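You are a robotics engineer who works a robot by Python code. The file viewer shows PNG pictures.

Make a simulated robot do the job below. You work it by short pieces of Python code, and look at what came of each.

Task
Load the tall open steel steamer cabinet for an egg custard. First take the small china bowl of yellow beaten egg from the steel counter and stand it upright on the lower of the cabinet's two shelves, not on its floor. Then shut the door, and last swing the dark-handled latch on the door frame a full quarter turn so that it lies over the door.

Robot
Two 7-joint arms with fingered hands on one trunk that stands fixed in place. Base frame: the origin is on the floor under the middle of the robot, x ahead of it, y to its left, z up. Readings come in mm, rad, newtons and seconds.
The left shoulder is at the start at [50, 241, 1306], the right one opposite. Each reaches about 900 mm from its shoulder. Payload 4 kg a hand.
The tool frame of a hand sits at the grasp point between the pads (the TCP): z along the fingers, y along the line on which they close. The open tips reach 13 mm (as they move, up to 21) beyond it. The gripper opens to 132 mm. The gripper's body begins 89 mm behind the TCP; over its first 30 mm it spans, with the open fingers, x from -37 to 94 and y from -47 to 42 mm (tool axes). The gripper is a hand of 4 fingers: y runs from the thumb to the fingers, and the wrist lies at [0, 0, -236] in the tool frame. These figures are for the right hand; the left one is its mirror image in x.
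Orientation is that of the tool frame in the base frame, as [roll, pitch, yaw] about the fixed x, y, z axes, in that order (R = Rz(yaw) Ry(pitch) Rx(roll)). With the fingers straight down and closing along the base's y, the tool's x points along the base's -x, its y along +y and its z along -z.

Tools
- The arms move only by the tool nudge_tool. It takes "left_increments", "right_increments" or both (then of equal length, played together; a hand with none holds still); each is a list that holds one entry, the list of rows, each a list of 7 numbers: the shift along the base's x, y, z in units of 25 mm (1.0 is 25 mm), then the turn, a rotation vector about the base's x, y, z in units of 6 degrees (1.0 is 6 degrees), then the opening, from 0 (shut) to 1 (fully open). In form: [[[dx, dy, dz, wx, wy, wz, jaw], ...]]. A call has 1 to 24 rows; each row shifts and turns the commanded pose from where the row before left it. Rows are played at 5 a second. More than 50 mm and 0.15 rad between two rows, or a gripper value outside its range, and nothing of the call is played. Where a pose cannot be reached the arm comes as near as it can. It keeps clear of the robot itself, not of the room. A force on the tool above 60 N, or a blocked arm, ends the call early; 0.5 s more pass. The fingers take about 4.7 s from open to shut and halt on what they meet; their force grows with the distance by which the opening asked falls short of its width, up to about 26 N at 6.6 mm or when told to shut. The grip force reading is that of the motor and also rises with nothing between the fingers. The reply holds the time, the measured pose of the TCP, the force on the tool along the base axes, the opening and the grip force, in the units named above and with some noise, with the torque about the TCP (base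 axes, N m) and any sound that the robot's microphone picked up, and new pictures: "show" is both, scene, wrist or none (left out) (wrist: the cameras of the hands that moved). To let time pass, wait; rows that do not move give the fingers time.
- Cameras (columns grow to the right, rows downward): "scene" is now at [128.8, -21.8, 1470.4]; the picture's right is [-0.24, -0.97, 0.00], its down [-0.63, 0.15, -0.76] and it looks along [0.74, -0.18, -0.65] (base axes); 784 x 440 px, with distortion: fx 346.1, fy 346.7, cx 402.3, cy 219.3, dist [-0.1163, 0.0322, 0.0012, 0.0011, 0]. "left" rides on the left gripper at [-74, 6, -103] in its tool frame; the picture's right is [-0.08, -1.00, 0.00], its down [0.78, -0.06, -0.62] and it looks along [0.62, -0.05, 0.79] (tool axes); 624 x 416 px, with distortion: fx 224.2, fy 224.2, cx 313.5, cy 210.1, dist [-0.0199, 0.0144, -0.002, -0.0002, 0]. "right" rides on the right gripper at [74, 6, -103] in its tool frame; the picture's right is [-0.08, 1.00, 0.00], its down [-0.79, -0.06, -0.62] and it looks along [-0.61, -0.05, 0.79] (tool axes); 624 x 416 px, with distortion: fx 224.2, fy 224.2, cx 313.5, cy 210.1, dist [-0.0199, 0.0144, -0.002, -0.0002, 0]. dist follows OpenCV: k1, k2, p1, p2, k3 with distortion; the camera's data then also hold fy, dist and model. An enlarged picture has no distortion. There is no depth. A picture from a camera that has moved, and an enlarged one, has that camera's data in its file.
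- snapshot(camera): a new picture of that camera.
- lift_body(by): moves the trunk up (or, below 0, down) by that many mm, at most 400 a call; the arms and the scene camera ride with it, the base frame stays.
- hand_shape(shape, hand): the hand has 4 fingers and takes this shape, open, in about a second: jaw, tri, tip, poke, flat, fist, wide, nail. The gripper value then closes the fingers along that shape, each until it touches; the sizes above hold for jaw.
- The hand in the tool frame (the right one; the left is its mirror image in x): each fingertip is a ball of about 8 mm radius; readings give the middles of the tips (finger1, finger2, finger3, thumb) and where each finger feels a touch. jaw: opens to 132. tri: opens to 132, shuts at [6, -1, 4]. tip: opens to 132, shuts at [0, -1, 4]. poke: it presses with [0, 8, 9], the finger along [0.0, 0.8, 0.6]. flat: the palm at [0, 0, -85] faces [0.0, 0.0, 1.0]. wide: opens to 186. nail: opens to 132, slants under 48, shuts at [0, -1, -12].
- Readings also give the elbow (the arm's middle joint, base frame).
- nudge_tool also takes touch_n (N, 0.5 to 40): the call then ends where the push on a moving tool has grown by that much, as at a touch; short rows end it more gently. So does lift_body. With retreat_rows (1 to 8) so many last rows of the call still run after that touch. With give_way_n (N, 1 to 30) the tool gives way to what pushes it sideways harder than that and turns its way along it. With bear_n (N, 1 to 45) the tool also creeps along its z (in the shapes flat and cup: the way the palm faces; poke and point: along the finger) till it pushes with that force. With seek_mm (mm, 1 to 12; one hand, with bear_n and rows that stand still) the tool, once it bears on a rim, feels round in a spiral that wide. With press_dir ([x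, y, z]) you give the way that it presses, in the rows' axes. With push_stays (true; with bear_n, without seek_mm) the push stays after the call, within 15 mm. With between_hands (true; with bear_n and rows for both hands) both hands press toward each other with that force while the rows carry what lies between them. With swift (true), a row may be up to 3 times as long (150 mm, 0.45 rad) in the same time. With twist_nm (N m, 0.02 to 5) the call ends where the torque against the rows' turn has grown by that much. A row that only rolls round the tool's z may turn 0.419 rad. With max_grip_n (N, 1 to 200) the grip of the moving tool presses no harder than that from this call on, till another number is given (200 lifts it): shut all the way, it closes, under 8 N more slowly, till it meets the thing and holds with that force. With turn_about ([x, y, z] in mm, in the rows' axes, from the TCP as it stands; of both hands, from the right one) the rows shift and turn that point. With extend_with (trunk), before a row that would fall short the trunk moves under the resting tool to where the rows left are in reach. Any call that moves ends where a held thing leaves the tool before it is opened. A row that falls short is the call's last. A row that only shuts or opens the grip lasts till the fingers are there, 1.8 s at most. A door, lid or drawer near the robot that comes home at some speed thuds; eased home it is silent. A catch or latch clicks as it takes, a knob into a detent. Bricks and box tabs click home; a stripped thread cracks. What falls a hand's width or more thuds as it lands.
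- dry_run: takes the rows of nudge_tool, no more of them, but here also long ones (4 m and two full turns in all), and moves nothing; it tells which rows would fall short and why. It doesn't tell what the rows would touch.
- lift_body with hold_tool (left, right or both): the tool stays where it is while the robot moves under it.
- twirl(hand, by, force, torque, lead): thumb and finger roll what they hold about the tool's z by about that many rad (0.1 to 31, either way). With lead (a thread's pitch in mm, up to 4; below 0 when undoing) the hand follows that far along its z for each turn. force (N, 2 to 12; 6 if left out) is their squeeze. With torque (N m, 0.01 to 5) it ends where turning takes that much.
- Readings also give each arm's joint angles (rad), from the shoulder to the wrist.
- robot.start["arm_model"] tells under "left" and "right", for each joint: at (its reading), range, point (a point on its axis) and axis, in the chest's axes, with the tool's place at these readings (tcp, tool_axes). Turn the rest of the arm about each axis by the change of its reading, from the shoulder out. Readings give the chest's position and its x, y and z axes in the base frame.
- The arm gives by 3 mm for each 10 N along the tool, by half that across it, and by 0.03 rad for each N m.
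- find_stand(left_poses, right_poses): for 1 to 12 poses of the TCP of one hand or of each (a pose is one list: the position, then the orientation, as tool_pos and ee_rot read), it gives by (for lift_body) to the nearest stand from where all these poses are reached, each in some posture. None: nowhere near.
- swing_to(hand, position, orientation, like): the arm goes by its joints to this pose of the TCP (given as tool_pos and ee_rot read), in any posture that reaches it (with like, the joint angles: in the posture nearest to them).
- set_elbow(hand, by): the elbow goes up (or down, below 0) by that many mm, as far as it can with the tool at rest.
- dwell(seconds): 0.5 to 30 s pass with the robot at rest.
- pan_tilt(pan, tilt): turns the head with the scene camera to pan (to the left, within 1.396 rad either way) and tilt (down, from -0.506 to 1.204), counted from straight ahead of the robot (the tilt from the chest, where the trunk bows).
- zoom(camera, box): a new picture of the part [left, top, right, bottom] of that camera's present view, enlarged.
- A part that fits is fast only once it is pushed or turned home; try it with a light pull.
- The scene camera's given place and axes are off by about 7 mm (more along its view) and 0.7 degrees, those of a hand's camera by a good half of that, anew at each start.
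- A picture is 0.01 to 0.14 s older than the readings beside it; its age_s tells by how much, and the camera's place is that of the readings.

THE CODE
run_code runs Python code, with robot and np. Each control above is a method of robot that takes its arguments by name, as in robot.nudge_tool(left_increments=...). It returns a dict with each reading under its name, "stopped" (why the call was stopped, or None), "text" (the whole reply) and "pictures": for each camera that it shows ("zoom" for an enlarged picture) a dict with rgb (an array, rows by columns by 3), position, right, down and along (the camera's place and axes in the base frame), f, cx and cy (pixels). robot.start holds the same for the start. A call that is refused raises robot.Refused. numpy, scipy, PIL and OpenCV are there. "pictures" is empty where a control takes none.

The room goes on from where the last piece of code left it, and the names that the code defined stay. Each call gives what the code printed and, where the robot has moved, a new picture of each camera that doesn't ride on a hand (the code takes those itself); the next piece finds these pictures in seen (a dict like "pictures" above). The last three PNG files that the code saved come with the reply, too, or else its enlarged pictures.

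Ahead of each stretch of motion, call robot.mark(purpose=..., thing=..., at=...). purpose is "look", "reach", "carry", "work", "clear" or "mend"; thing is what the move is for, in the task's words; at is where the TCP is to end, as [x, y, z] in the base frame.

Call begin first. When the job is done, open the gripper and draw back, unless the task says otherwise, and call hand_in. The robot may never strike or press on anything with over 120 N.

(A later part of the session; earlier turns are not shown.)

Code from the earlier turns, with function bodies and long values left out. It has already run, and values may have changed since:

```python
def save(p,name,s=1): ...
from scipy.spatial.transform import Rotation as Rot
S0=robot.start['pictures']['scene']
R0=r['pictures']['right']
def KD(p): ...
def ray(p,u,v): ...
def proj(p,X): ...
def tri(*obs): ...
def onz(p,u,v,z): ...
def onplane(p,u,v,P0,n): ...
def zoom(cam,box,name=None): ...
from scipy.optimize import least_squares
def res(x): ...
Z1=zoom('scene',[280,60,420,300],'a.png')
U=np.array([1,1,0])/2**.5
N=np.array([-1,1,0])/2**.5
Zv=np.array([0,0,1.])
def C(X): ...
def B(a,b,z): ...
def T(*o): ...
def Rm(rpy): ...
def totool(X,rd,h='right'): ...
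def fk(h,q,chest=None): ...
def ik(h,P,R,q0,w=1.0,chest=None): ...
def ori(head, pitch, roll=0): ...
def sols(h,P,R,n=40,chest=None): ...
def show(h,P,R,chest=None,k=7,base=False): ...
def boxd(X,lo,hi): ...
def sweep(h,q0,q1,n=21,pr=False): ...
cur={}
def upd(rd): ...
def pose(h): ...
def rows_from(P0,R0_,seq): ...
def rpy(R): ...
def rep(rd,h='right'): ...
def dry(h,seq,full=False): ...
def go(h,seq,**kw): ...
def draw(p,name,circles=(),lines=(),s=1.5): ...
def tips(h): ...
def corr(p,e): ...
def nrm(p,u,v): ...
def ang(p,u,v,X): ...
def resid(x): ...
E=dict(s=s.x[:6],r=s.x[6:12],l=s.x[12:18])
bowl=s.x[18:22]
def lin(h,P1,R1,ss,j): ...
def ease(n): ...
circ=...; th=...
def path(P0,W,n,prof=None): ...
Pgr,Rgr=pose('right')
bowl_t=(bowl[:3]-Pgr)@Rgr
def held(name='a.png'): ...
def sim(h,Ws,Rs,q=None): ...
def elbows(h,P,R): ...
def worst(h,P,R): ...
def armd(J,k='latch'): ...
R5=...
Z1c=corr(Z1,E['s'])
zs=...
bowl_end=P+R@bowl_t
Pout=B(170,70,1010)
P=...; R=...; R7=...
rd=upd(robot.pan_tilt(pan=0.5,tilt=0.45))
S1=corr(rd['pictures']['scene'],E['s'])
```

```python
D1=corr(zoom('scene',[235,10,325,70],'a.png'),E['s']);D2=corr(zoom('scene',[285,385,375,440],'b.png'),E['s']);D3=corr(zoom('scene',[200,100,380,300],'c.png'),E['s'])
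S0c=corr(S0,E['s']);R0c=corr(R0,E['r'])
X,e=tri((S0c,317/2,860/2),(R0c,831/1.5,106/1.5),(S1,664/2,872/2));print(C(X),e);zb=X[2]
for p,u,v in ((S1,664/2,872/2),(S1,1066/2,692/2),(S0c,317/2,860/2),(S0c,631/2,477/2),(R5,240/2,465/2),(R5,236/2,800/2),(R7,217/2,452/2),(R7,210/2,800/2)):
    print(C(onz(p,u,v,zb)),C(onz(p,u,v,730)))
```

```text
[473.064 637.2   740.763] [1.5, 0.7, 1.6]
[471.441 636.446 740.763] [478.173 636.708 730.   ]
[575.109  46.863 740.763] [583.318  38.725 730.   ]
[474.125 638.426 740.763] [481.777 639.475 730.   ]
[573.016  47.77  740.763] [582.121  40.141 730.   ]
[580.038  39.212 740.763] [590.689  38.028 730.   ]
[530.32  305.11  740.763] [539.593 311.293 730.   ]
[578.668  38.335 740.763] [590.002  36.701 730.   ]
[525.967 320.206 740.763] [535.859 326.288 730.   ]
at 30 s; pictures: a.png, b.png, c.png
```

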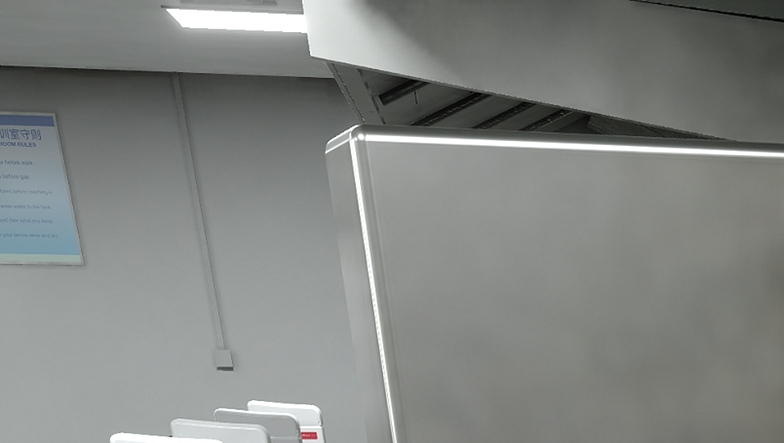

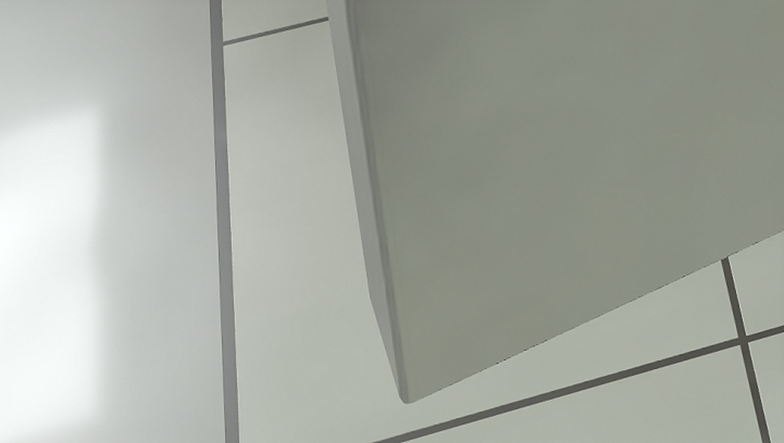

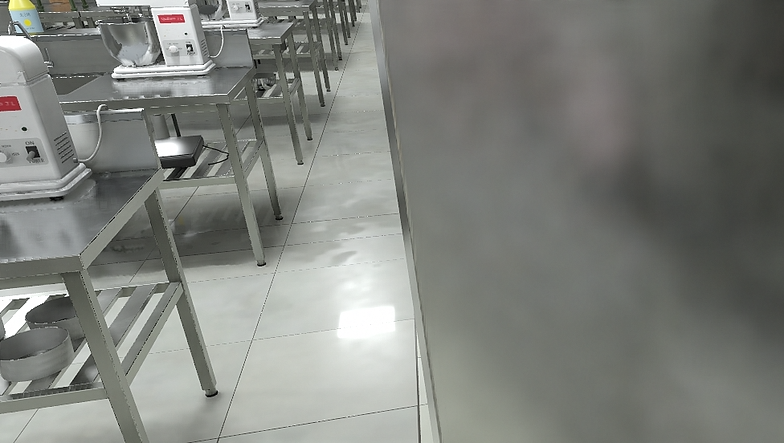

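```python
ci=C(onz(D2,405,403,zb));co=C(onz(D2,370,297,zb));print(ci,co,np.linalg.norm(ci-co))
o_,d_=ray(D1,357,125);t=np.linalg.norm((B(*ci)-o_)[:2])/np.linalg.norm(d_[:2]);print('top',C(o_+t*d_))
H=np.array([605,24.])
def dframe(phi):
    p=np.radians(phi);return np.array([-np.cos(p),np.sin(p)]),np.array([np.sin(p),np.cos(p)])
def dpt(phi,rho,off,z):
    e,n=dframe(phi);ab=H+rho*e+off*n;return B(ab[0],ab[1],z)
def dcoord(X,phi):
    e,n=dframe(phi);c=C(X);ab=c[...,:2]-H;return np.stack([ab@e,ab@n,c[...,2]],-1)
print(dcoord(B(*ci),80),dcoord(B(*co),80))
THUMB=np.array([0,-43,4.])
def doorpose(phi,hd,off=33,rho=555,z=1370,pt=0,rl=0):
    R=ori(hd,pt,rl);return dpt(phi,rho,off,z)-R@THUMB,R
for nm,(P,R) in dict(d80=doorpose(80,-65),d60=doorpose(60,-85),d40=doorpose(40,-80),d0=doorpose(0,-45),l0=(B(-40,90,1401),ori(-45,0,0)),l90=(B(60,90,1301),ori(-45,0,-90))).items():
    print(nm,P.round());o=sorted([s for s in sols('left',P,R,60) if s[0][5]>0],key=lambda s:s[0][2])
    for i in np.unique(np.linspace(0,len(o)-1,7).astype(int)):
        q,J,m=o[i];print('  ',q.round(2),'el',J[3].round(),'wr',J[5].round(),round(m,2))
```

```text
[470.396 637.575 740.763] [506.359 644.953 740.763] 36.71172676190607
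top [ 470.453  636.154 1530.366]
[627.627 -26.013 740.763] [628.648  10.685 740.763]
d80 [ 575.  425. 1370.]
   [ 1.07  0.53 -2.57  1.16  1.55  1.97 -2.39] el [ 315.  430. 1192.] wr [ 476.  639. 1370.] 0.0
   [ 1.09  0.51 -2.53  1.16  1.51  2.   -2.39] el [ 320.  424. 1195.] wr [ 476.  639. 1370.] 0.01
   [ 1.1   0.5  -2.52  1.16  1.49  2.01 -2.39] el [ 322.  422. 1196.] wr [ 476.  639. 1370.] 0.0
   [ 2.29  0.45 -0.71  1.16 -1.49  2.01  2.62] el [ 291.  408. 1488.] wr [ 476.  639. 1370.] 0.0
   [ 2.36  0.53 -0.59  1.16 -1.65  1.9   2.62] el [ 271.  428. 1493.] wr [ 476.  639. 1370.] 0.11
   [ 1.33  1.27  2.13  1.16  2.86  1.3  -2.86] el [ 177.  561. 1292.] wr [ 476.  639. 1370.] 0.0
   [ 1.07  1.18  2.57  1.16  2.64  1.35 -2.74] el [ 190.  553. 1260.] wr [ 476.  639. 1370.] 0.0
d60 [ 489.  241. 1370.]
   [-0.66  1.97 -2.57  1.69 -2.77  1.16  2.98] el [ 161.  551. 1409.] wr [ 468.  476. 1370.] 0.0
   [-0.66  1.97 -2.57  1.69 -2.77  1.16  2.98] el [ 161.  551. 1409.] wr [ 468.  476. 1370.] 0.0
   [-0.66  1.97 -2.57  1.69 -2.77  1.16  2.98] el [ 161.  551. 1409.] wr [ 468.  476. 1370.] 0.0
   [-0.69  1.95 -2.51  1.69 -2.81  1.15  3.  ] el [ 161.  553. 1402.] wr [ 468.  476. 1370.] 0.0
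   [ 2.51  0.18 -0.53  1.69 -1.77  2.01  2.3 ] el [ 269.  319. 1561.] wr [ 468.  476. 1370.] 0.0
   [ 2.51  0.18 -0.53  1.69 -1.77  2.01  2.3 ] el [ 269.  319. 1561.] wr [ 468.  476. 1370.] 0.0
   [ 0.96  1.17  2.57  1.69  2.75  1.17 -2.67] el [ 187.  551. 1242.] wr [ 468.  476. 1370.] 0.0
d40 [ 460.   54. 1370.]
   [ 2.62 -0.38 -0.42  2.12 -1.28  2.01  2.27] el [ 234.  126. 1574.] wr [ 419.  286. 1370.] 0.0
   [ 2.73 -0.02 -0.16  2.12 -1.49  1.62  2.19] el [ 214.  238. 1609.] wr [ 419.  286. 1370.] 0.24
   [ 2.75  0.13 -0.06  2.12 -1.57  1.45  2.19] el [ 209.  287. 1609.] wr [ 419.  286. 1370.] 0.22
   [ 2.74  0.42  0.13  2.12 -1.73  1.14  2.21] el [ 202.  377. 1584.] wr [ 419.  286. 1370.] 0.23
   [ 2.69  0.61  0.28  2.12 -1.86  0.94  2.27] el [ 201.  431. 1551.] wr [ 419.  286. 1370.] 0.28
   [ 2.62  0.75  0.42  2.12 -1.98  0.79  2.34] el [ 202.  467. 1518.] wr [ 419.  286. 1370.] 0.34
   [ 1.52  1.11  1.83  2.12  2.78  0.42 -2.65] el [ 230.  535. 1306.] wr [ 419.  286. 1370.] 0.08
d0 [ 586. -278. 1370.]
   [ 2.53 -0.4   0.69  1.55 -0.01  0.69  1.46] el [ 245.   89. 1546.] wr [ 419. -111. 1370.] 0.0
   [ 2.53 -0.4   0.69  1.55 -0.01  0.69  1.46] el [ 245.   89. 1546.] wr [ 419. -111. 1370.] 0.0
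   [ 2.25 -0.16  1.02  1.55  0.09  0.7   0.85] el [ 320.  160. 1505.] wr [ 419. -111. 1370.] 0.24
   [ 2.05 -0.07  1.23  1.55  0.14  0.73  0.49] el [ 356.  189. 1456.] wr [ 419. -111. 1370.] 0.33
   [ 1.98 -0.05  1.31  1.55  0.15  0.74  0.37] el [ 366.  196. 1436.] wr [ 419. -111. 1370.] 0.35
   [ 1.52 -0.04  1.81  1.55  0.17  0.82 -0.33] el [ 391.  197. 1296.] wr [ 419. -111. 1370.] 0.36
   [ 0.95 -0.4   2.45  1.55  0.08  0.92 -1.27] el [ 314.   89. 1146.] wr [ 418. -111. 1370.] 0.0
l0 [ 471. -352. 1401.]
   [ 2.57 -0.4   1.08  1.59  0.42  0.79  0.92] el [ 227.   83. 1556.] wr [ 304. -185. 1401.] 0.0
   [ 2.57 -0.4   1.08  1.59  0.42  0.79  0.92] el [ 227.   83. 1556.] wr [ 304. -185. 1401.] 0.0
   [ 2.57 -0.4   1.08  1.59  0.42  0.79  0.92] el [ 227.   83. 1556.] wr [ 304. -185. 1401.] 0.0
   [ 2.02 -0.25  1.5   1.59  0.32  1.01  0.22] el [ 344.  128. 1446.] wr [ 304. -185. 1401.] 0.15
   [ 1.96 -0.24  1.55  1.59  0.3   1.03  0.15] el [ 352.  129. 1429.] wr [ 304. -185. 1401.] 0.16
   [ 1.78 -0.25  1.68  1.59  0.23  1.08 -0.06] el [ 367.  127. 1378.] wr [ 304. -185. 1401.] 0.15
   [ 1.28 -0.4   2.06  1.59  0.    1.14 -0.65] el [ 347.   83. 1233.] wr [ 304. -185. 1401.] 0.0
l90 [ 542. -281. 1301.]
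   [ 2.14 -0.19  1.03  1.7   0.03  0.93  2.39] el [ 338.  152. 1473.] wr [ 375. -114. 1301.] 0.21
   [ 1.77 -0.04  1.37  1.7   0.    0.94  1.86] el [ 386.  197. 1368.] wr [ 375. -114. 1301.] 0.36
   [ 1.47 -0.02  1.65  1.7  -0.02  0.93  1.45] el [ 391.  203. 1273.] wr [ 375. -114. 1301.] 0.38
   [ 1.21 -0.08  1.89  1.7  -0.04  0.93  1.11] el [ 372.  187. 1197.] wr [ 375. -114. 1301.] 0.33
   [ 1.11 -0.12  1.99  1.7  -0.05  0.92  0.95] el [ 357.  174. 1166.] wr [ 375. -114. 1301.] 0.29
   [ 0.98 -0.18  2.1   1.7  -0.05  0.91  0.76] el [ 335.  154. 1134.] wr [ 375. -114. 1301.] 0.22
   [ 0.69 -0.4   2.36  1.7  -0.06  0.89  0.27] el [ 261.   88. 1082.] wr [ 375. -114. 1301.] 0.0
at 30 s; pictures: none, as the robot has not moved
```

```python
def latchpose(t,gam=35,beta=45,b=88,piv=(-40,1301.5),L=100):
    # t: lever angle from upright toward the door; the wrist leans by gam toward direction beta (from up, to the right)
    g=np.radians(gam);be=np.radians(beta);w=Zv*np.cos(be)-U*np.sin(be)
    z=-N*np.cos(g)-w*np.sin(g);x=-(w*np.cos(g)-N*np.sin(g));R=np.c_[x,np.cross(z,x),z]
    Q=Rot.from_rotvec(N*np.radians(t)).as_matrix()
    return B(piv[0],b,piv[1])+Q@(Zv*L),Q@R
print(C(latchpose(90)[0]))
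def dry2(sl_,sr_):
    n=len(sl_);sr_=list(sr_)+[sr_[-1]]*(n-len(sr_))
    return robot.dry_run(left_increments=[rows_from(*pose('left'),sl_)],right_increments=[rows_from(*pose('right'),sr_)])['text'].split('\n')[0]
sr_=[(B(30,135,935),Rgr,1),(B(-100,125,890),Rgr,1),(B(-200,100,880),Rgr,1)]
hdf=lambda phi:np.interp(phi,[0,20,40,60,80],[-62,-74,-82,-82,-68])
for gam,beta in ((35,45),(35,20),(45,30),(40,0)):
    sl_=[(np.array([330,220,1470.]),ori(-15,70),.5),(np.array([340,420,1420.]),ori(-35,50),.5),(np.array([430,560,1390.]),ori(-50,33),.5),(*doorpose(80,-65,off=70,pt=35,z=1380),.5)]
    sl_+=[(*doorpose(ph,hdf(ph),off=25,pt=35,z=1380),.5) for ph in (80,65,50,35,20,10,0)]
    P,R=latchpose(0,gam,beta);sl_+=[(P+N*70,R,.5)]+[(*latchpose(t,gam,beta),.5) for t in (0,22,45,68,90,100)]
    print(gam,beta,dry2(sl_,sr_))
    q=np.array(cur['left_joint angles'])
    for i,(P,R,_) in enumerate(sl_):
        q,e=ik('left',P,R,q)
        if beta==45 or i>9: print('  ',P.round(),q.round(2),round(e,1),fk('left',q)[2][3].round())
```

```text
[  60.    88.  1301.5]
35 45 left hand would fall short: row 12, 13, 14, 15 (row 12: the arm would meet the robot's body; short by 93.0 mm and 0.436 rad; another posture of the arm reaches the last pose; with extend_with the robot looks for a place from which the rows are in reach)
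   [ 330.  220. 1470.] [ 2.97  0.86  1.17  1.9  -0.76 -1.71  2.32] 0.0 [ 104.  483. 1547.]
   [ 340.  420. 1420.] [ 2.97  1.57  1.23  1.92 -1.05 -1.84  1.58] 0.0 [  65.  585. 1332.]
   [ 430.  560. 1390.] [ 2.76  1.54  1.06  1.23 -0.86 -1.7   0.69] 0.0 [  77.  584. 1334.]
   [ 597.  455. 1382.] [ 2.14  0.97  1.2   0.69 -0.5  -1.66  0.33] 0.0 [ 239.  508. 1416.]
   [ 572.  416. 1382.] [ 2.21  1.08  1.2   0.99 -0.53 -1.56  0.42] 0.0 [ 207.  530. 1410.]
   [ 502.  283. 1382.] [ 2.29  1.17  1.23  1.53 -0.52 -1.36  0.61] 0.0 [ 176.  547. 1404.]
   [ 465.  140. 1382.] [ 2.32  1.05  1.25  1.83 -0.52 -1.05  0.81] 0.0 [ 200.  525. 1433.]
   [ 465.   -3. 1382.] [ 2.35  0.73  1.22  1.88 -0.55 -0.72  1.04] 0.0 [ 253.  450. 1491.]
   [ 501. -139. 1382.] [ 2.37  0.32  1.17  1.66 -0.55 -0.51  1.23] 0.0 [ 292.  324. 1538.]
   [ 544. -221. 1382.] [ 2.35  0.04  1.12  1.37 -0.54 -0.48  1.34] 0.0 [ 304.  229. 1539.]
   [ 600. -294. 1382.] [ 2.23 -0.26  1.1   0.88 -0.52 -0.61  1.38] 0.0 [ 315.  128. 1496.]
   [ 423. -304. 1402.] [ 2.5  -0.4   1.51  1.42 -1.84 -1.28  2.4 ] 0.1 [ 233.   79. 1549.]
   [ 472. -353. 1402.] [ 2.27 -0.4   1.57  1.3  -2.04 -1.26  2.24] 36.2 [ 282.   79. 1503.]
   [ 499. -327. 1394.] [ 2.16 -0.37  1.65  1.18 -1.95 -1.2   2.32] 0.0 [ 306.   88. 1479.]
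   [ 522. -303. 1372.] [ 1.98 -0.2   1.73  1.29 -1.91 -1.07  2.46] 0.0 [ 351.  143. 1442.]
   [ 538. -287. 1339.] [ 1.78 -0.07  1.8   1.37 -1.88 -0.9   2.59] 0.0 [ 382.  189. 1383.]
   [ 543. -282. 1302.] [ 1.56  0.02  1.86  1.43 -1.85 -0.71  2.69] 0.0 [ 394.  218. 1311.]
   [ 542. -283. 1284.] [ 1.46  0.04  1.88  1.44 -1.83 -0.62  2.72] 0.0 [ 393.  225. 1277.]
35 20 left hand would fall short: row 12, 13, 14 (row 12: the arm would meet the robot's body; short by 40.0 mm and 0.105 rad; another posture of the arm reaches the last pose; with extend_with the robot looks for a place from which the rows are in reach)
   [ 600. -294. 1382.] [ 2.23 -0.26  1.1   0.88 -0.52 -0.61  1.38] 0.0 [ 315.  128. 1496.]
   [ 423. -304. 1402.] [ 2.94 -0.4   1.1   1.45 -1.04 -0.58  2.45] 0.0 [ 125.   82. 1603.]
   [ 472. -353. 1402.] [ 2.29 -0.4   1.57  1.16 -1.78 -1.09  2.4 ] 9.5 [ 279.   79. 1506.]
   [ 499. -327. 1394.] [ 2.14 -0.26  1.63  1.22 -1.73 -0.97  2.51] 0.0 [ 323.  125. 1482.]
   [ 522. -303. 1372.] [ 1.94 -0.09  1.69  1.32 -1.7  -0.8   2.64] 0.0 [ 364.  180. 1434.]
   [ 538. -287. 1339.] [ 1.72  0.03  1.74  1.4  -1.66 -0.6   2.73] 0.0 [ 389.  221. 1364.]
   [ 543. -282. 1302.] [ 1.49  0.08  1.8   1.43 -1.6  -0.4   2.77] 0.0 [ 394.  240. 1286.]
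   [ 542. -283. 1284.] [ 1.37  0.08  1.83  1.44 -1.54 -0.32  2.74] 0.0 [ 389.  240. 1247.]
45 30 left hand would fall short: row 12, 13, 14, 15 (row 12: the arm would meet the robot's body; short by 93.0 mm and 0.349 rad; another posture of the arm reaches the last pose; with extend_with the robot looks for a place from which the rows are in reach)
   [ 600. -294. 1382.] [ 2.23 -0.26  1.1   0.88 -0.52 -0.61  1.38] 0.0 [ 315.  128. 1496.]
   [ 423. -304. 1402.] [ 2.46 -0.4   1.57  1.25 -1.59 -1.31  2.34] 4.4 [ 242.   79. 1542.]
   [ 472. -353. 1402.] [ 2.33 -0.4   1.57  1.16 -1.71 -1.23  2.25] 45.6 [ 271.   79. 1515.]
   [ 499. -327. 1394.] [ 2.25 -0.4   1.57  0.95 -1.48 -1.13  2.22] 1.5 [ 287.   79. 1497.]
   [ 522. -303. 1372.] [ 2.06 -0.21  1.64  1.08 -1.4  -0.98  2.3 ] 0.0 [ 340.  141. 1463.]
   [ 538. -287. 1339.] [ 1.83 -0.06  1.71  1.19 -1.32 -0.8   2.34] 0.0 [ 378.  191. 1398.]
   [ 543. -282. 1302.] [ 1.57  0.02  1.81  1.25 -1.21 -0.65  2.3 ] 0.0 [ 394.  218. 1315.]
   [ 542. -283. 1284.] [ 1.44  0.03  1.87  1.26 -1.15 -0.6   2.25] 0.0 [ 392.  222. 1272.]
40 0 left hand would fall short: row 13, 14 (row 13: the arm would meet the robot's body; short by 57.0 mm and 0.0 rad; the last pose is in reach with the trunk moved by -50.0 mm; with extend_with the robot looks for a place from which the rows are in reach)
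   [ 600. -294. 1382.] [ 2.23 -0.26  1.1   0.88 -0.52 -0.61  1.38] 0.0 [ 315.  128. 1496.]
   [ 423. -304. 1402.] [ 2.94 -0.38  0.97  1.41 -0.33 -0.48  2.05] 0.0 [ 128.   90. 1606.]
   [ 472. -353. 1402.] [ 2.42 -0.4   1.37  1.03 -1.2  -0.86  2.35] 0.1 [ 256.   80. 1531.]
   [ 499. -327. 1394.] [ 2.25 -0.2   1.41  1.16 -1.13 -0.69  2.42] 0.0 [ 309.  142. 1510.]
   [ 522. -303. 1372.] [ 2.03 -0.04  1.48  1.27 -1.05 -0.51  2.43] 0.0 [ 358.  198. 1455.]
   [ 538. -287. 1339.] [ 1.73  0.06  1.62  1.33 -0.96 -0.37  2.36] 0.0 [ 390.  233. 1363.]
   [ 543. -282. 1302.] [ 1.38  0.07  1.83  1.35 -0.88 -0.32  2.23] 0.0 [ 389.  237. 1248.]
   [ 542. -283. 1284.] [ 1.21  0.04  1.95  1.34 -0.83 -0.32  2.14] 0.0 [ 375.  227. 1195.]
at 30 s; pictures: scene
```

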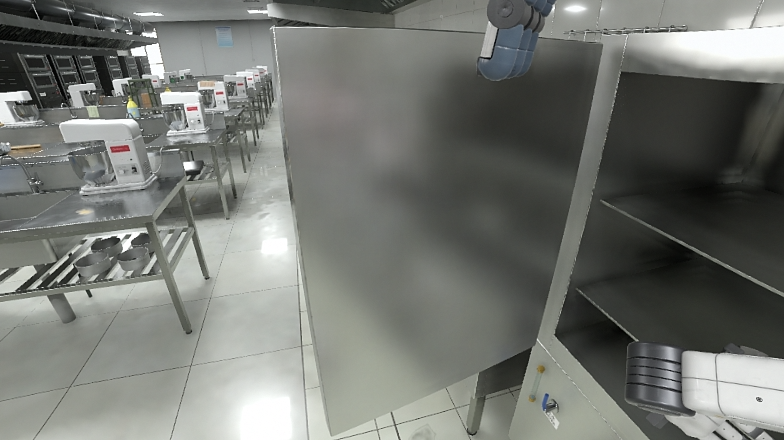

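```python
base_l=[(np.array([330,220,1470.]),ori(-15,70),.5),(np.array([340,420,1420.]),ori(-35,50),.5),(np.array([430,560,1390.]),ori(-50,33),.5),(*doorpose(80,-65,off=70,pt=35,z=1380),.5)]
base_l+=[(*doorpose(ph,hdf(ph),off=25,pt=35,z=1380),.5) for ph in (80,65,50,35,20,10,0)]
qd=np.array(cur['left_joint angles'])
for P,R,_ in base_l: qd,e=ik('left',P,R,qd)
def lp(t,g0,g1,beta,fr,**kw): return latchpose(t,g0+(g1-g0)*t/90,beta+(1-fr)*t,**kw)
for g0,g1,beta,fr in ((30,30,0,1),(20,20,0,1),(20,10,-10,1),(30,30,-20,1),(30,50,-20,1),(35,35,-20,.5),(25,25,-20,.5),(15,15,10,1),(25,25,-10,.7)):
    P,R=lp(0,g0,g1,beta,fr);s2=[(P+N*60,R,.5)]+[(*lp(t,g0,g1,beta,fr),.5) for t in (0,15,30,45,60,75,90,100)]
    q=qd.copy();Q=[]
    for P,R,_ in s2: q,e=ik('left',P,R,q);Q.append(q)
    Q=np.array(Q);print(g0,g1,beta,fr,dry2(base_l+s2,sr_)[:125]);print('   q5',Q[:,4].round(2),'q6',Q[:,5].round(2),'q7',Q[:,6].round(1))
```

```text
30 30 0 1 left hand would fall short: row 13 (row 13: the arm would meet the robot's body; short by 49.0 mm and 0.0 rad; the last pose 
   q5 [-0.8  -1.17 -1.13 -1.09 -1.05 -1.03 -1.06 -1.13 -1.19] q6 [-0.24 -0.48 -0.34 -0.19 -0.06  0.06  0.16  0.26  0.3 ] q7 [2.5 2.6 2.7 2.8 2.8 2.8 2.9 3.  3. ]
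20 20 0 1 left hand would fall short: row 13, 19, 20 (row 13: the arm would meet the robot's body; short by 5.0 mm and 0.0 rad; the las
   q5 [-1.29 -1.55 -1.17 -0.52 -0.52 -0.54 -0.58 -0.63 -0.66] q6 [-0.18 -0.38 -0.04  0.22  0.33  0.43  0.52  0.62  0.69] q7 [3.  3.  3.  2.6 2.6 2.7 2.8 2.9 3. ]
20 10 -10 1 left hand would fall short: row 17, 18, 19, 20 (row 17: the arm would meet the robot's body; short by 22.0 mm and 0.227 rad; 
   q5 [-1.12 -1.32  0.09  0.05 -0.01 -0.08 -0.15 -0.22 -0.25] q6 [-0.05 -0.21  0.19  0.32  0.43  0.54  0.64  0.72  0.78] q7 [3.  3.  1.9 1.9 2.  2.1 2.2 2.4 2.4]
30 30 -20 1 left hand would fall short: row 13 (row 13: the arm would meet the robot's body; short by 29.0 mm and 0.0 rad; the last pose 
   q5 [-0.02 -0.35 -0.33 -0.33 -0.36 -0.41 -0.49 -0.56 -0.61] q6 [-0.08 -0.19 -0.1  -0.02  0.04  0.09  0.1   0.08  0.05] q7 [2.  2.2 2.2 2.2 2.2 2.2 2.2 2.1 2.1]
30 50 -20 1 left hand would fall short: row 13 (row 13: the arm would meet the robot's body; short by 29.0 mm and 0.0 rad; the last pose 
   q5 [-0.02 -0.35 -0.33 -0.31 -0.29 -0.24 -0.18 -0.1  -0.04] q6 [-0.08 -0.19 -0.2  -0.23 -0.27 -0.34 -0.44 -0.56 -0.67] q7 [2.  2.2 2.1 2.1 2.  1.9 1.7 1.6 1.5]
35 35 -20 0.5 left hand would fall short: row 13 (row 13: the arm would meet the robot's body; short by 7.0 mm and 0.0 rad; another posture
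   q5 [-0.12 -0.19 -0.18 -0.18 -0.18 -0.19 -0.21 -0.22 -0.24] q6 [-0.22 -0.34 -0.29 -0.24 -0.19 -0.15 -0.11 -0.08 -0.06] q7 [2.  2.  2.  2.  1.9 1.9 1.8 1.8 1.8]
25 25 -20 0.5 left hand would fall short: row 12 (row 12: the arm would meet the robot's body; short by 54.0 mm and 0.157 rad; the last pos
   q5 [0.09 1.49 1.37 1.2  1.04 0.9  0.78 0.67 0.6 ] q6 [0.07 0.33 0.28 0.28 0.3  0.32 0.33 0.33 0.33] q7 [1.9 0.1 0.3 0.4 0.5 0.5 0.6 0.6 0.7]
15 15 10 1 left hand would fall short: row 13, 19, 20 (row 13: the arm would meet the robot's body; short by 10.0 mm and 0.0 rad; the la
   q5 [-2.36 -2.35 -2.41 -2.51 -2.59 -2.65 -2.68 -2.69 -2.68] q6 [-1.1  -0.97 -0.95 -0.99 -0.99 -0.97 -0.92 -0.86 -0.81] q7 [3.  2.9 3.  3.  3.  3.  3.  3.  3. ]
25 25 -10 0.7 left hand would fall short: row 12, 13, 14, 15, 16, 17, 18, 19, 20 (row 12: the arm would meet the robot's body; short by 31.
   q5 [-1.13 -1.31 -1.14 -1.03 -0.96 -0.91 -0.87 -0.85 -0.85] q6 [-0.07 -0.24 -0.04  0.1   0.22  0.33  0.43  0.52  0.57] q7 [3. 3. 3. 3. 3. 3. 3. 3. 3.]
at 30 s; pictures: scene
```

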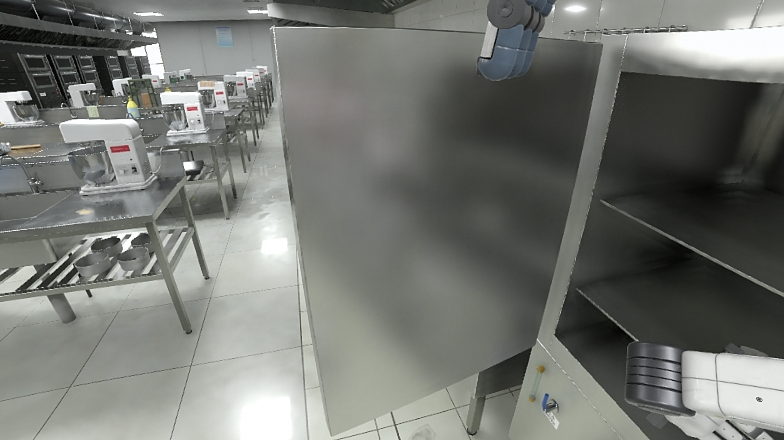

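```python
for g0,g1,beta,fr in ((45,45,-30,.55),(40,45,-40,.5),(40,50,-45,.6),(45,50,-55,.5),(35,50,-35,.7),(40,55,-40,1)):
    P,R=lp(0,g0,g1,beta,fr,b=95);s2=[(P-R[:,2]*60,R,.5)]+[(*lp(t,g0,g1,beta,fr,b=95),.5) for t in (0,15,30,45,60,75,90,100)]
    q=qd.copy();Q=[]
    for P,R,_ in s2: q,e=ik('left',P,R,q);Q.append(q)
    Q=np.array(Q);print(g0,g1,beta,fr,dry2(base_l+s2,sr_)[:125]);print('   q5',Q[:,4].round(2),'q6',Q[:,5].round(2),'q7',Q[:,6].round(1))
```

```text
45 45 -30 0.55 every row is in reach
   q5 [-0.22 -0.23 -0.21 -0.18 -0.16 -0.14 -0.11 -0.09 -0.08] q6 [-0.6  -0.58 -0.53 -0.49 -0.45 -0.41 -0.39 -0.37 -0.37] q7 [2.  2.  1.9 1.9 1.8 1.8 1.7 1.6 1.6]
40 45 -40 0.5 every row is in reach
   q5 [-0.12 -0.12 -0.11 -0.1  -0.09 -0.08 -0.07 -0.05 -0.03] q6 [-0.35 -0.35 -0.34 -0.34 -0.34 -0.34 -0.35 -0.37 -0.39] q7 [2.  2.  1.9 1.9 1.8 1.7 1.7 1.6 1.5]
40 50 -45 0.6 every row is in reach
   q5 [-0.09 -0.09 -0.08 -0.07 -0.04 -0.02  0.02  0.06  0.09] q6 [-0.31 -0.31 -0.33 -0.35 -0.38 -0.42 -0.47 -0.54 -0.59] q7 [2.  2.  1.9 1.8 1.8 1.7 1.6 1.5 1.5]
45 50 -55 0.5 every row is in reach
   q5 [-0.08 -0.08 -0.06 -0.05 -0.02  0.    0.03  0.06  0.08] q6 [-0.4  -0.4  -0.41 -0.42 -0.44 -0.47 -0.5  -0.54 -0.57] q7 [1.9 1.9 1.9 1.8 1.7 1.7 1.6 1.5 1.5]
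35 50 -35 0.7 every row is in reach
   q5 [-0.08 -0.08 -0.08 -0.07 -0.05 -0.02  0.02  0.07  0.1 ] q6 [-0.22 -0.23 -0.25 -0.28 -0.32 -0.38 -0.45 -0.54 -0.61] q7 [2.  2.  1.9 1.9 1.8 1.7 1.6 1.5 1.5]
40 55 -40 1 every row is in reach
   q5 [-0.12 -0.12 -0.09 -0.05  0.01  0.07  0.15  0.23  0.28] q6 [-0.35 -0.35 -0.35 -0.37 -0.41 -0.49 -0.6  -0.74 -0.85] q7 [2.  2.  1.9 1.8 1.7 1.6 1.5 1.4 1.4]
at 30 s; pictures: scene
```

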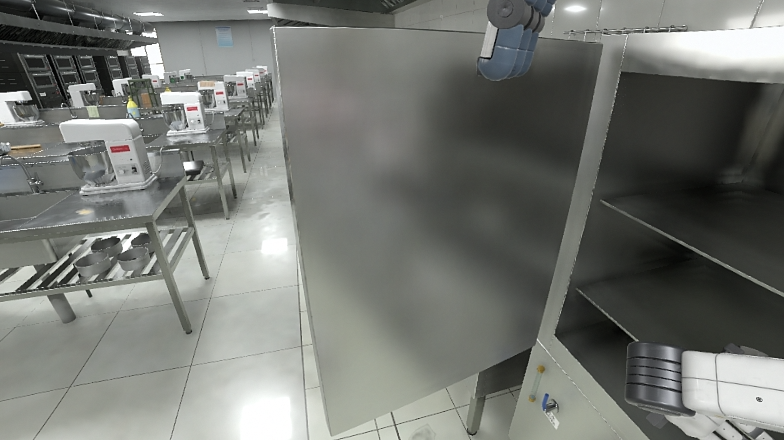

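```python
PL,RL=pose('left');PR,RR=pose('right')
Wl,pf=path(PL,[[328,220,1468],[350,420,1420],[410,520,1395],[470,545,1385]],22)
sl_=[(w,ori(-55*s_,90-57*s_),.5) for w,s_ in zip(Wl,pf)]
Wr,_=path(PR,[B(120,125,970),B(0,145,915),B(-100,130,890),B(-185,110,882)],22)
sr2=[(w,Rgr,1) for w in Wr]
HPL=np.array([[23,50,13],[-23,50,13],[0,-55,13],[-94,20,-89],[-94,-20,-119],[40,45,-100],[40,-45,-100],[-40,-45,-100],[0,-65,-50],[0,-45,-236]])
print('door clearance',min(boxd(dcoord(P+HPL@R.T,80),[15,-26,735],[630,15,1532]) for P,R,_ in sl_))
t=dry2(sl_,sr2);print(t)
if t.startswith('every'):
    robot.mark(purpose='reach',thing='cabinet door',at=[float(x) for x in doorpose(80,-68,off=25,pt=35,z=1380)[0].round()])
    rd=robot.nudge_tool(left_increments=[rows_from(PL,RL,sl_)],right_increments=[rows_from(PR,RR,sr2)],show='wrist');rep(rd,'left');rep(rd,'right')
    L1p=rd['pictures']['left']
    def doorlines(phi,off=14): return [np.array([dpt(phi,r_,off,z) for r_,z in zip(np.linspace(a[0],b[0],30),np.linspace(a[1],b[1],30))]) for a,b in (((628,740),(628,1420)),((20,740),(628,740)),((20,740),(20,1300)))]
    draw(L1p,'a.png',[(t,8) for t in tips('left')]+[(dpt(80,555,14,1380),5)],doorlines(80),2);print(cur['left_fingertips'])
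```

```text
door clearance 56.68792373128534
every row is in reach
stopped None | t 35.0 | C [ 593.3  723.7 1384.9] base [ 470.8  544.3 1384.9] z [ 0.475 -0.689 -0.547] F [0.0, 0.2, 0.4] T [0.06, 0.0, -0.02] w 66.1 gf 0.0 
  q [2.449, 1.412, 1.216, 1.091, -0.745, -1.677, 0.55] elbow [ 364. 1001. 1364.]
stopped None | t 35.0 | C [-184.8  110.6  880.6] base [ 354.1 -439.5  880.6] z [ 0.571 -0.511 -0.643] F [0.2, 0.4, 0.1] T [0.01, -0.02, 0.01] w 131.6 gf 0.2 
  q [1.58, 0.972, 0.325, 2.286, 0.037, 1.552, 1.171] elbow [-314.  125. 1276.]
[[-22.8, 41.8, 6.2], [0.1, 41.8, 5.6], [23.4, 40.8, 6.0], [0.0, -43.1, 4.3]]
at 35 s; pictures: scene, a.png
```

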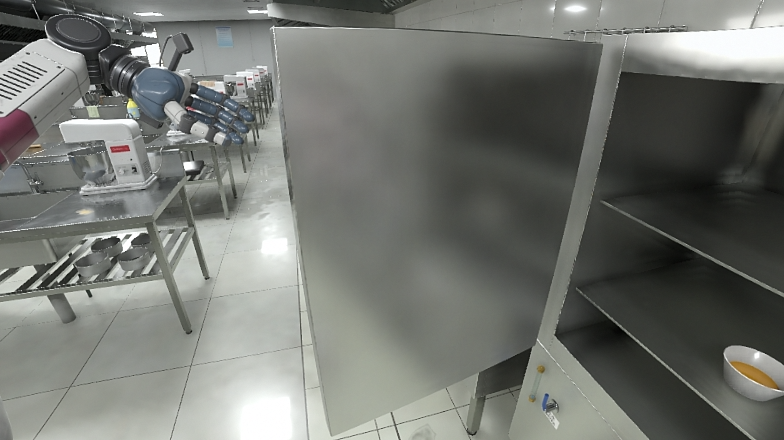

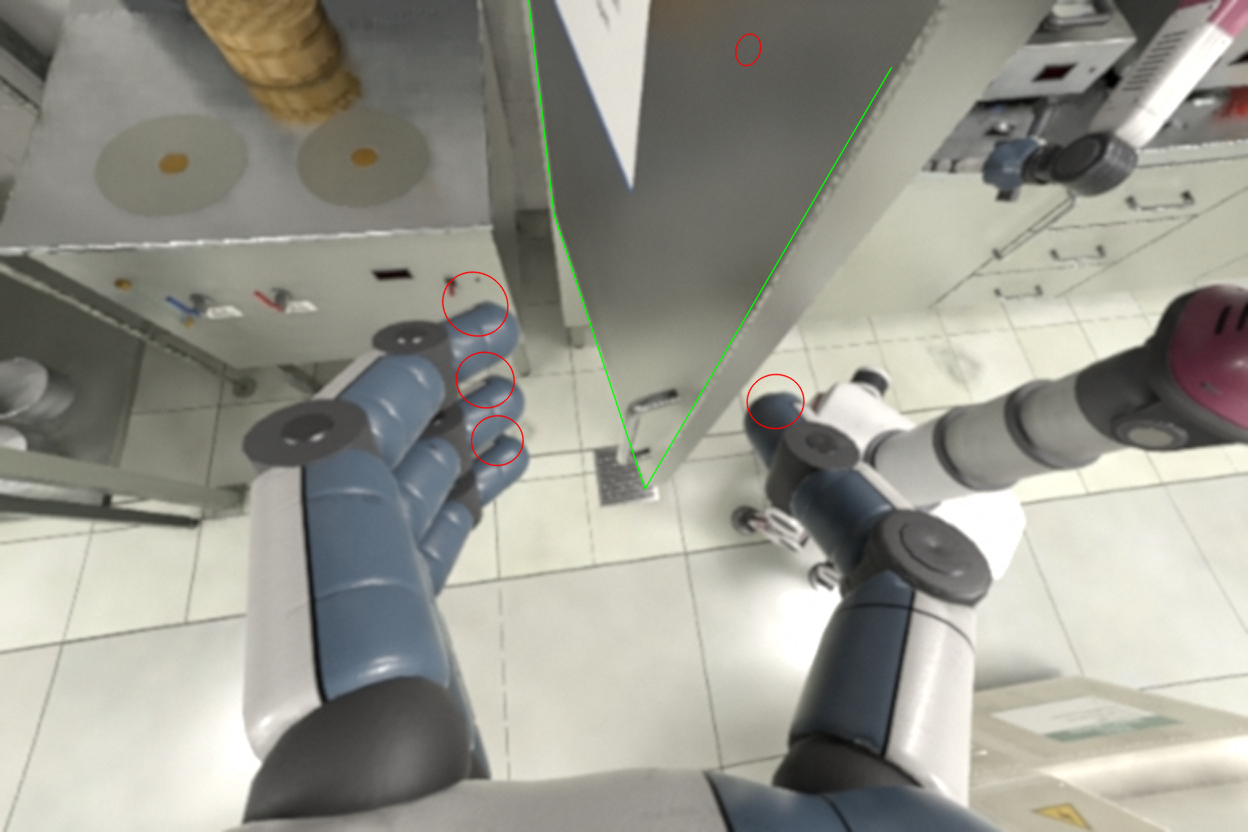

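```python
Zb2=corr(zoom('scene',[690,320,784,420]),E['s']);draw(Zb2,'b.png',[],[circ(bowl_end,bowl[3])],1)
def dp(phi,off=24,rho=560): return doorpose(phi,hdf(phi),off=off,rho=rho,pt=35,z=1380)
robot.mark(purpose='reach',thing='cabinet door',at=[float(x) for x in dp(80)[0].round()])
seq=lin('left',*dp(80,44),[.06,.22,.44,.66,.86,1],.5)
seq+=[(*dp(80,o),.5) for o in (34,27)]+[(*dp(ph),.5) for ph in (79.7,79,78.1,77,75.8,74.6,73.5,72.7,72.2,72)]
t=dry('left',seq);print(t)
if t.startswith('every'):
    robot.mark(purpose='work',thing='cabinet door',at=[float(x) for x in dp(0)[0].round()])
    rd=go('left',seq,show='wrist');print(rd.get('left_touch'),[ (k,v) for k,v in rd.items() if 'sound' in k])
    L2p=rd['pictures']['left'];draw(L2p,'a.png',[(t,8) for t in tips('left')],doorlines(72),2)
```

```text
every row is in reach
stopped None | t 39.0 | C [ 495.   547.4 1383.7] base [ 525.9  350.1 1383.7] z [ 0.237 -0.785 -0.573] F [0.1, 0.9, -1.1] T [-0.02, 0.02, 0.01] w 65.2 gf 0.1 
  q [2.293, 1.189, 1.211, 1.347, -0.543, -1.449, 0.545] elbow [ 387.  939. 1399.]
[None, None, None, [-6.2, -47.4, 14.1]] []
at 39 s; pictures: scene, b.png, a.png
```

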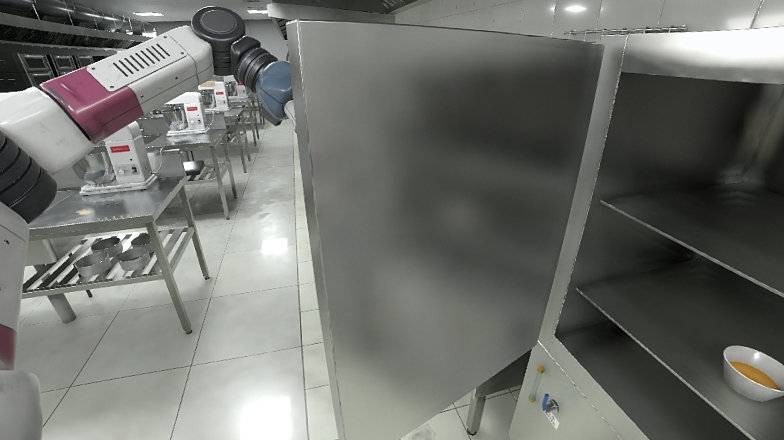

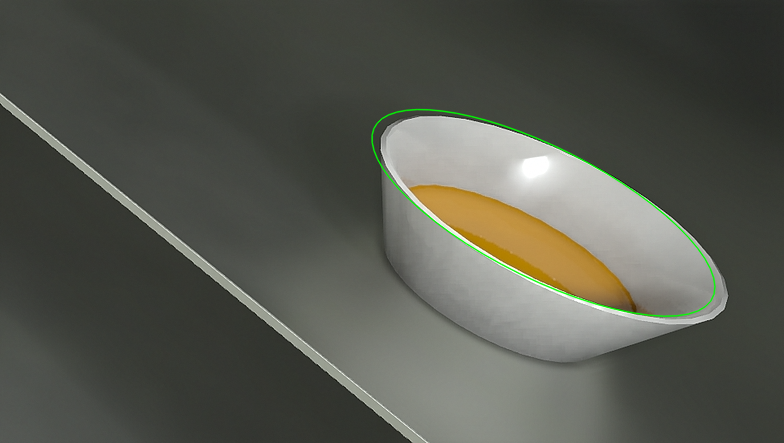

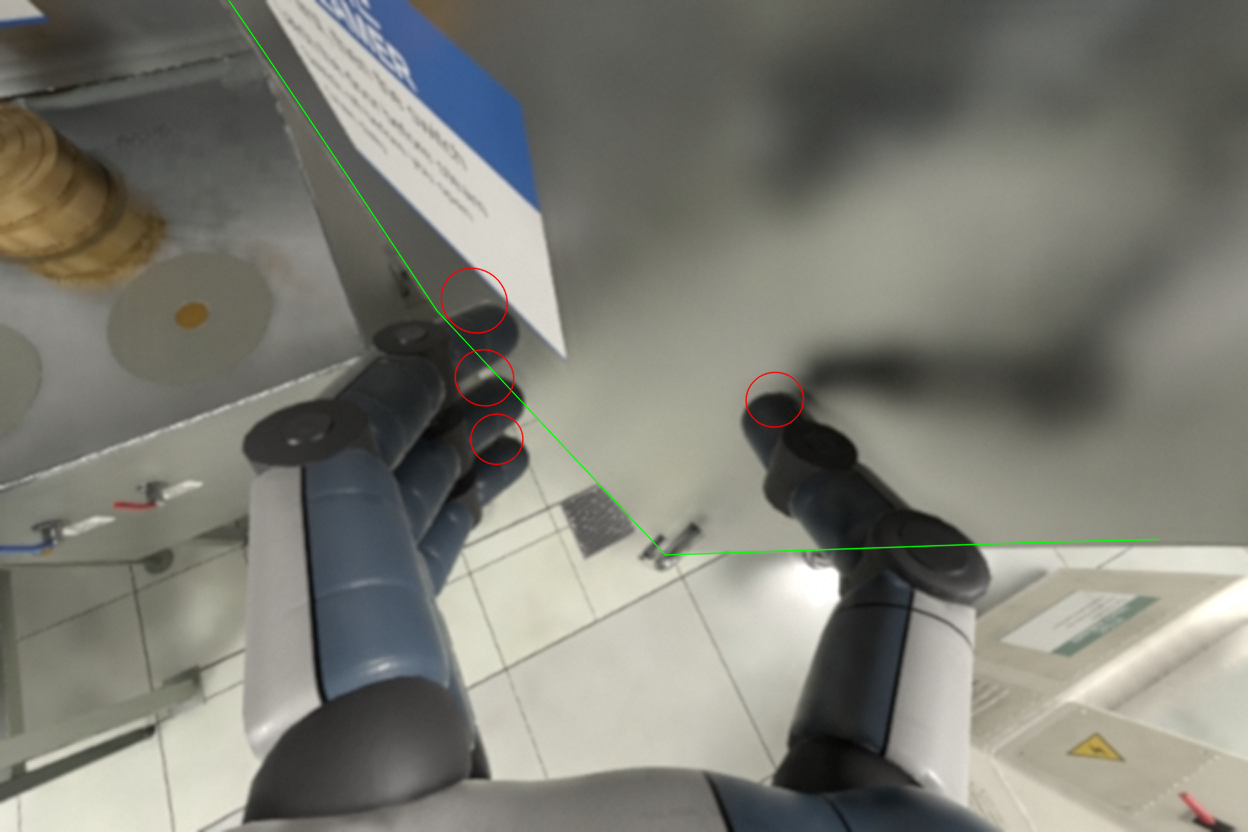

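```python
k=np.arange(24)+.5;v=np.minimum(1,np.minimum(k/3.5,(24-k)/8));pf=np.cumsum(v)/v.sum()
seq=[(*dp(72-(72-6)*s_),.5) for s_ in pf]
t=dry('left',seq);print(t)
if t.startswith('every'):
    rd=go('left',seq,show='wrist');print(rd.get('left_touch'),[l_ for l_ in rd['text'].split('\n') if 'sound' in l_ or 'hear' in l_])
    L3p=rd['pictures']['left'];draw(L3p,'a.png',[(t,8) for t in tips('left')],doorlines(6),2)
```

```text
every row is in reach
stopped None | t 44.2 | C [  91.4   94.8 1379.7] base [ 560.6 -255.3 1379.7] z [ 0.338 -0.75  -0.569] F [-0.6, 0.3, -0.7] T [0.0, 0.02, 0.0] w 65.9 gf 0.0 
  q [2.323, -0.072, 1.11, 1.229, -0.538, -0.494, 1.388] elbow [ 228.  588. 1530.]
None ['heard: click']
at 44 s; pictures: scene, a.png
```

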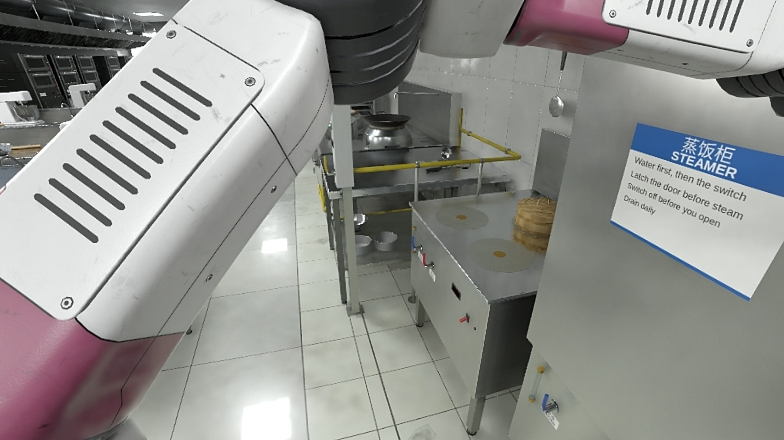

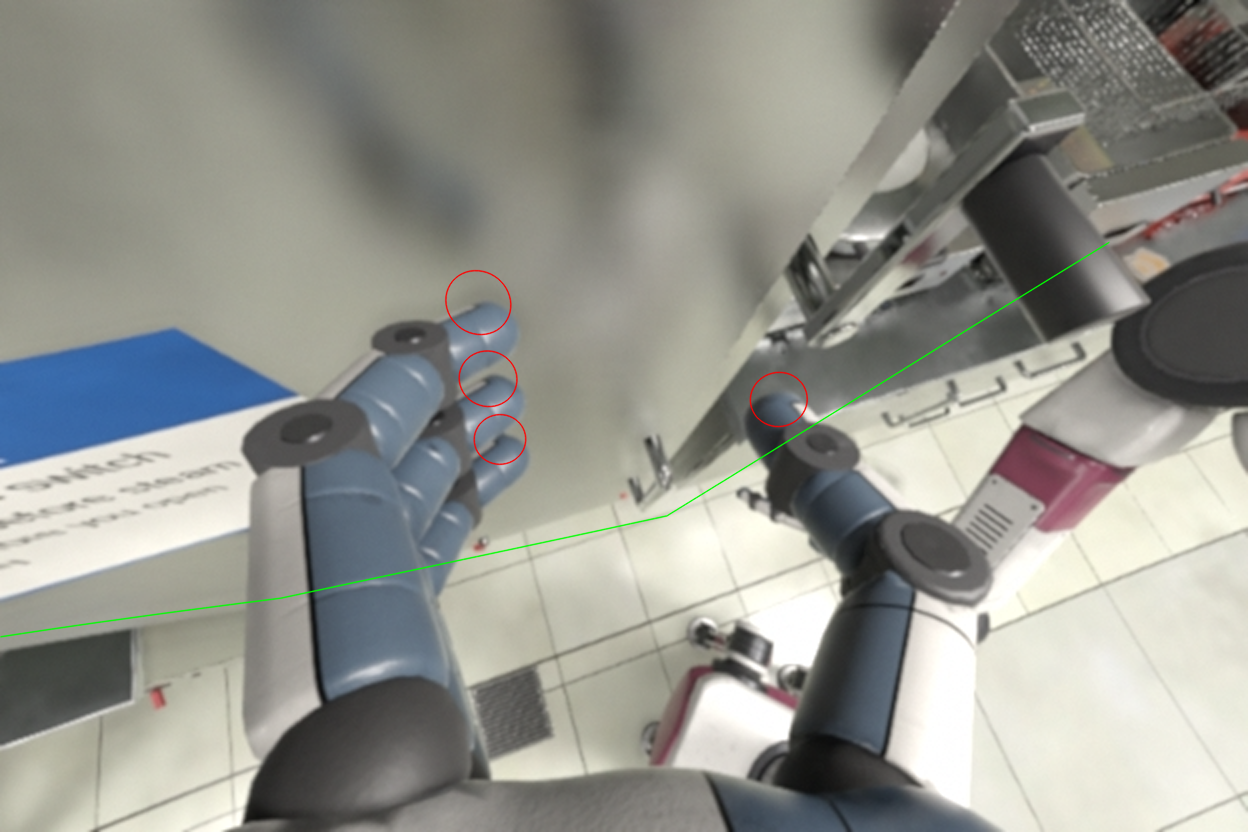

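```python
tl=tips('left');obs=[(485,334),(495,404),(503,460),(776,424)]
def rl(e):
    o=list(e/(.55*np.array([4,4,7,.008,.008,.008])))
    for (u,v),t in zip(obs,tl): o+=list(ang(corr(L3p,e),u/2-.25,v/2-.25,t)/.007)
    return o
E['l']=least_squares(rl,np.zeros(6),x_scale=[1,1,1,.002,.002,.002]).x;print(E['l'])
robot.mark(purpose='look',thing='dark-handled latch',at=[float(x) for x in pose('left')[0].round()])
rd=upd(robot.pan_tilt(pan=-0.62,tilt=0.45));S2=corr(rd['pictures']['scene'],E['s'])
def ring(a,b,z,r_): return np.array([B(a+r_*np.cos(t),b,z+r_*np.sin(t)) for t in th])
def latchlines(t=0):
    a=-40+100*np.sin(np.radians(t));z=1301.5+100*np.cos(np.radians(t))
    return [ring(a,113.5,z,13),ring(a,60,z,13),ring(-40,63,1301.5,11)]
L3c=corr(robot.snapshot(camera='left')['pictures']['left'],E['l']);draw(L3c,'a.png',[(t,8) for t in tips('left')],doorlines(0)+latchlines(),2)
uv=proj(S2,B(-10,60,1340))[0];Zs=corr(zoom('scene',[int(uv[0]-110),int(uv[1]-70),int(uv[0]+110),int(uv[1]+70)]),E['s']);draw(Zs,'b.png',[(t,8) for t in tips('left')],doorlines(0)[:1]+latchlines())
Rc=corr(robot.snapshot(camera='right')['pictures']['right'],E['r']);draw(Rc,'c.png',[],[np.array([B(-23,b,z) for z in np.linspace(740,950,20)]) for b in (0,38)],2)
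```

```text
[-0.538 -6.532 -3.177  0.003 -0.     0.   ]
at 46 s; pictures: scene, a.png, b.png, c.png
```

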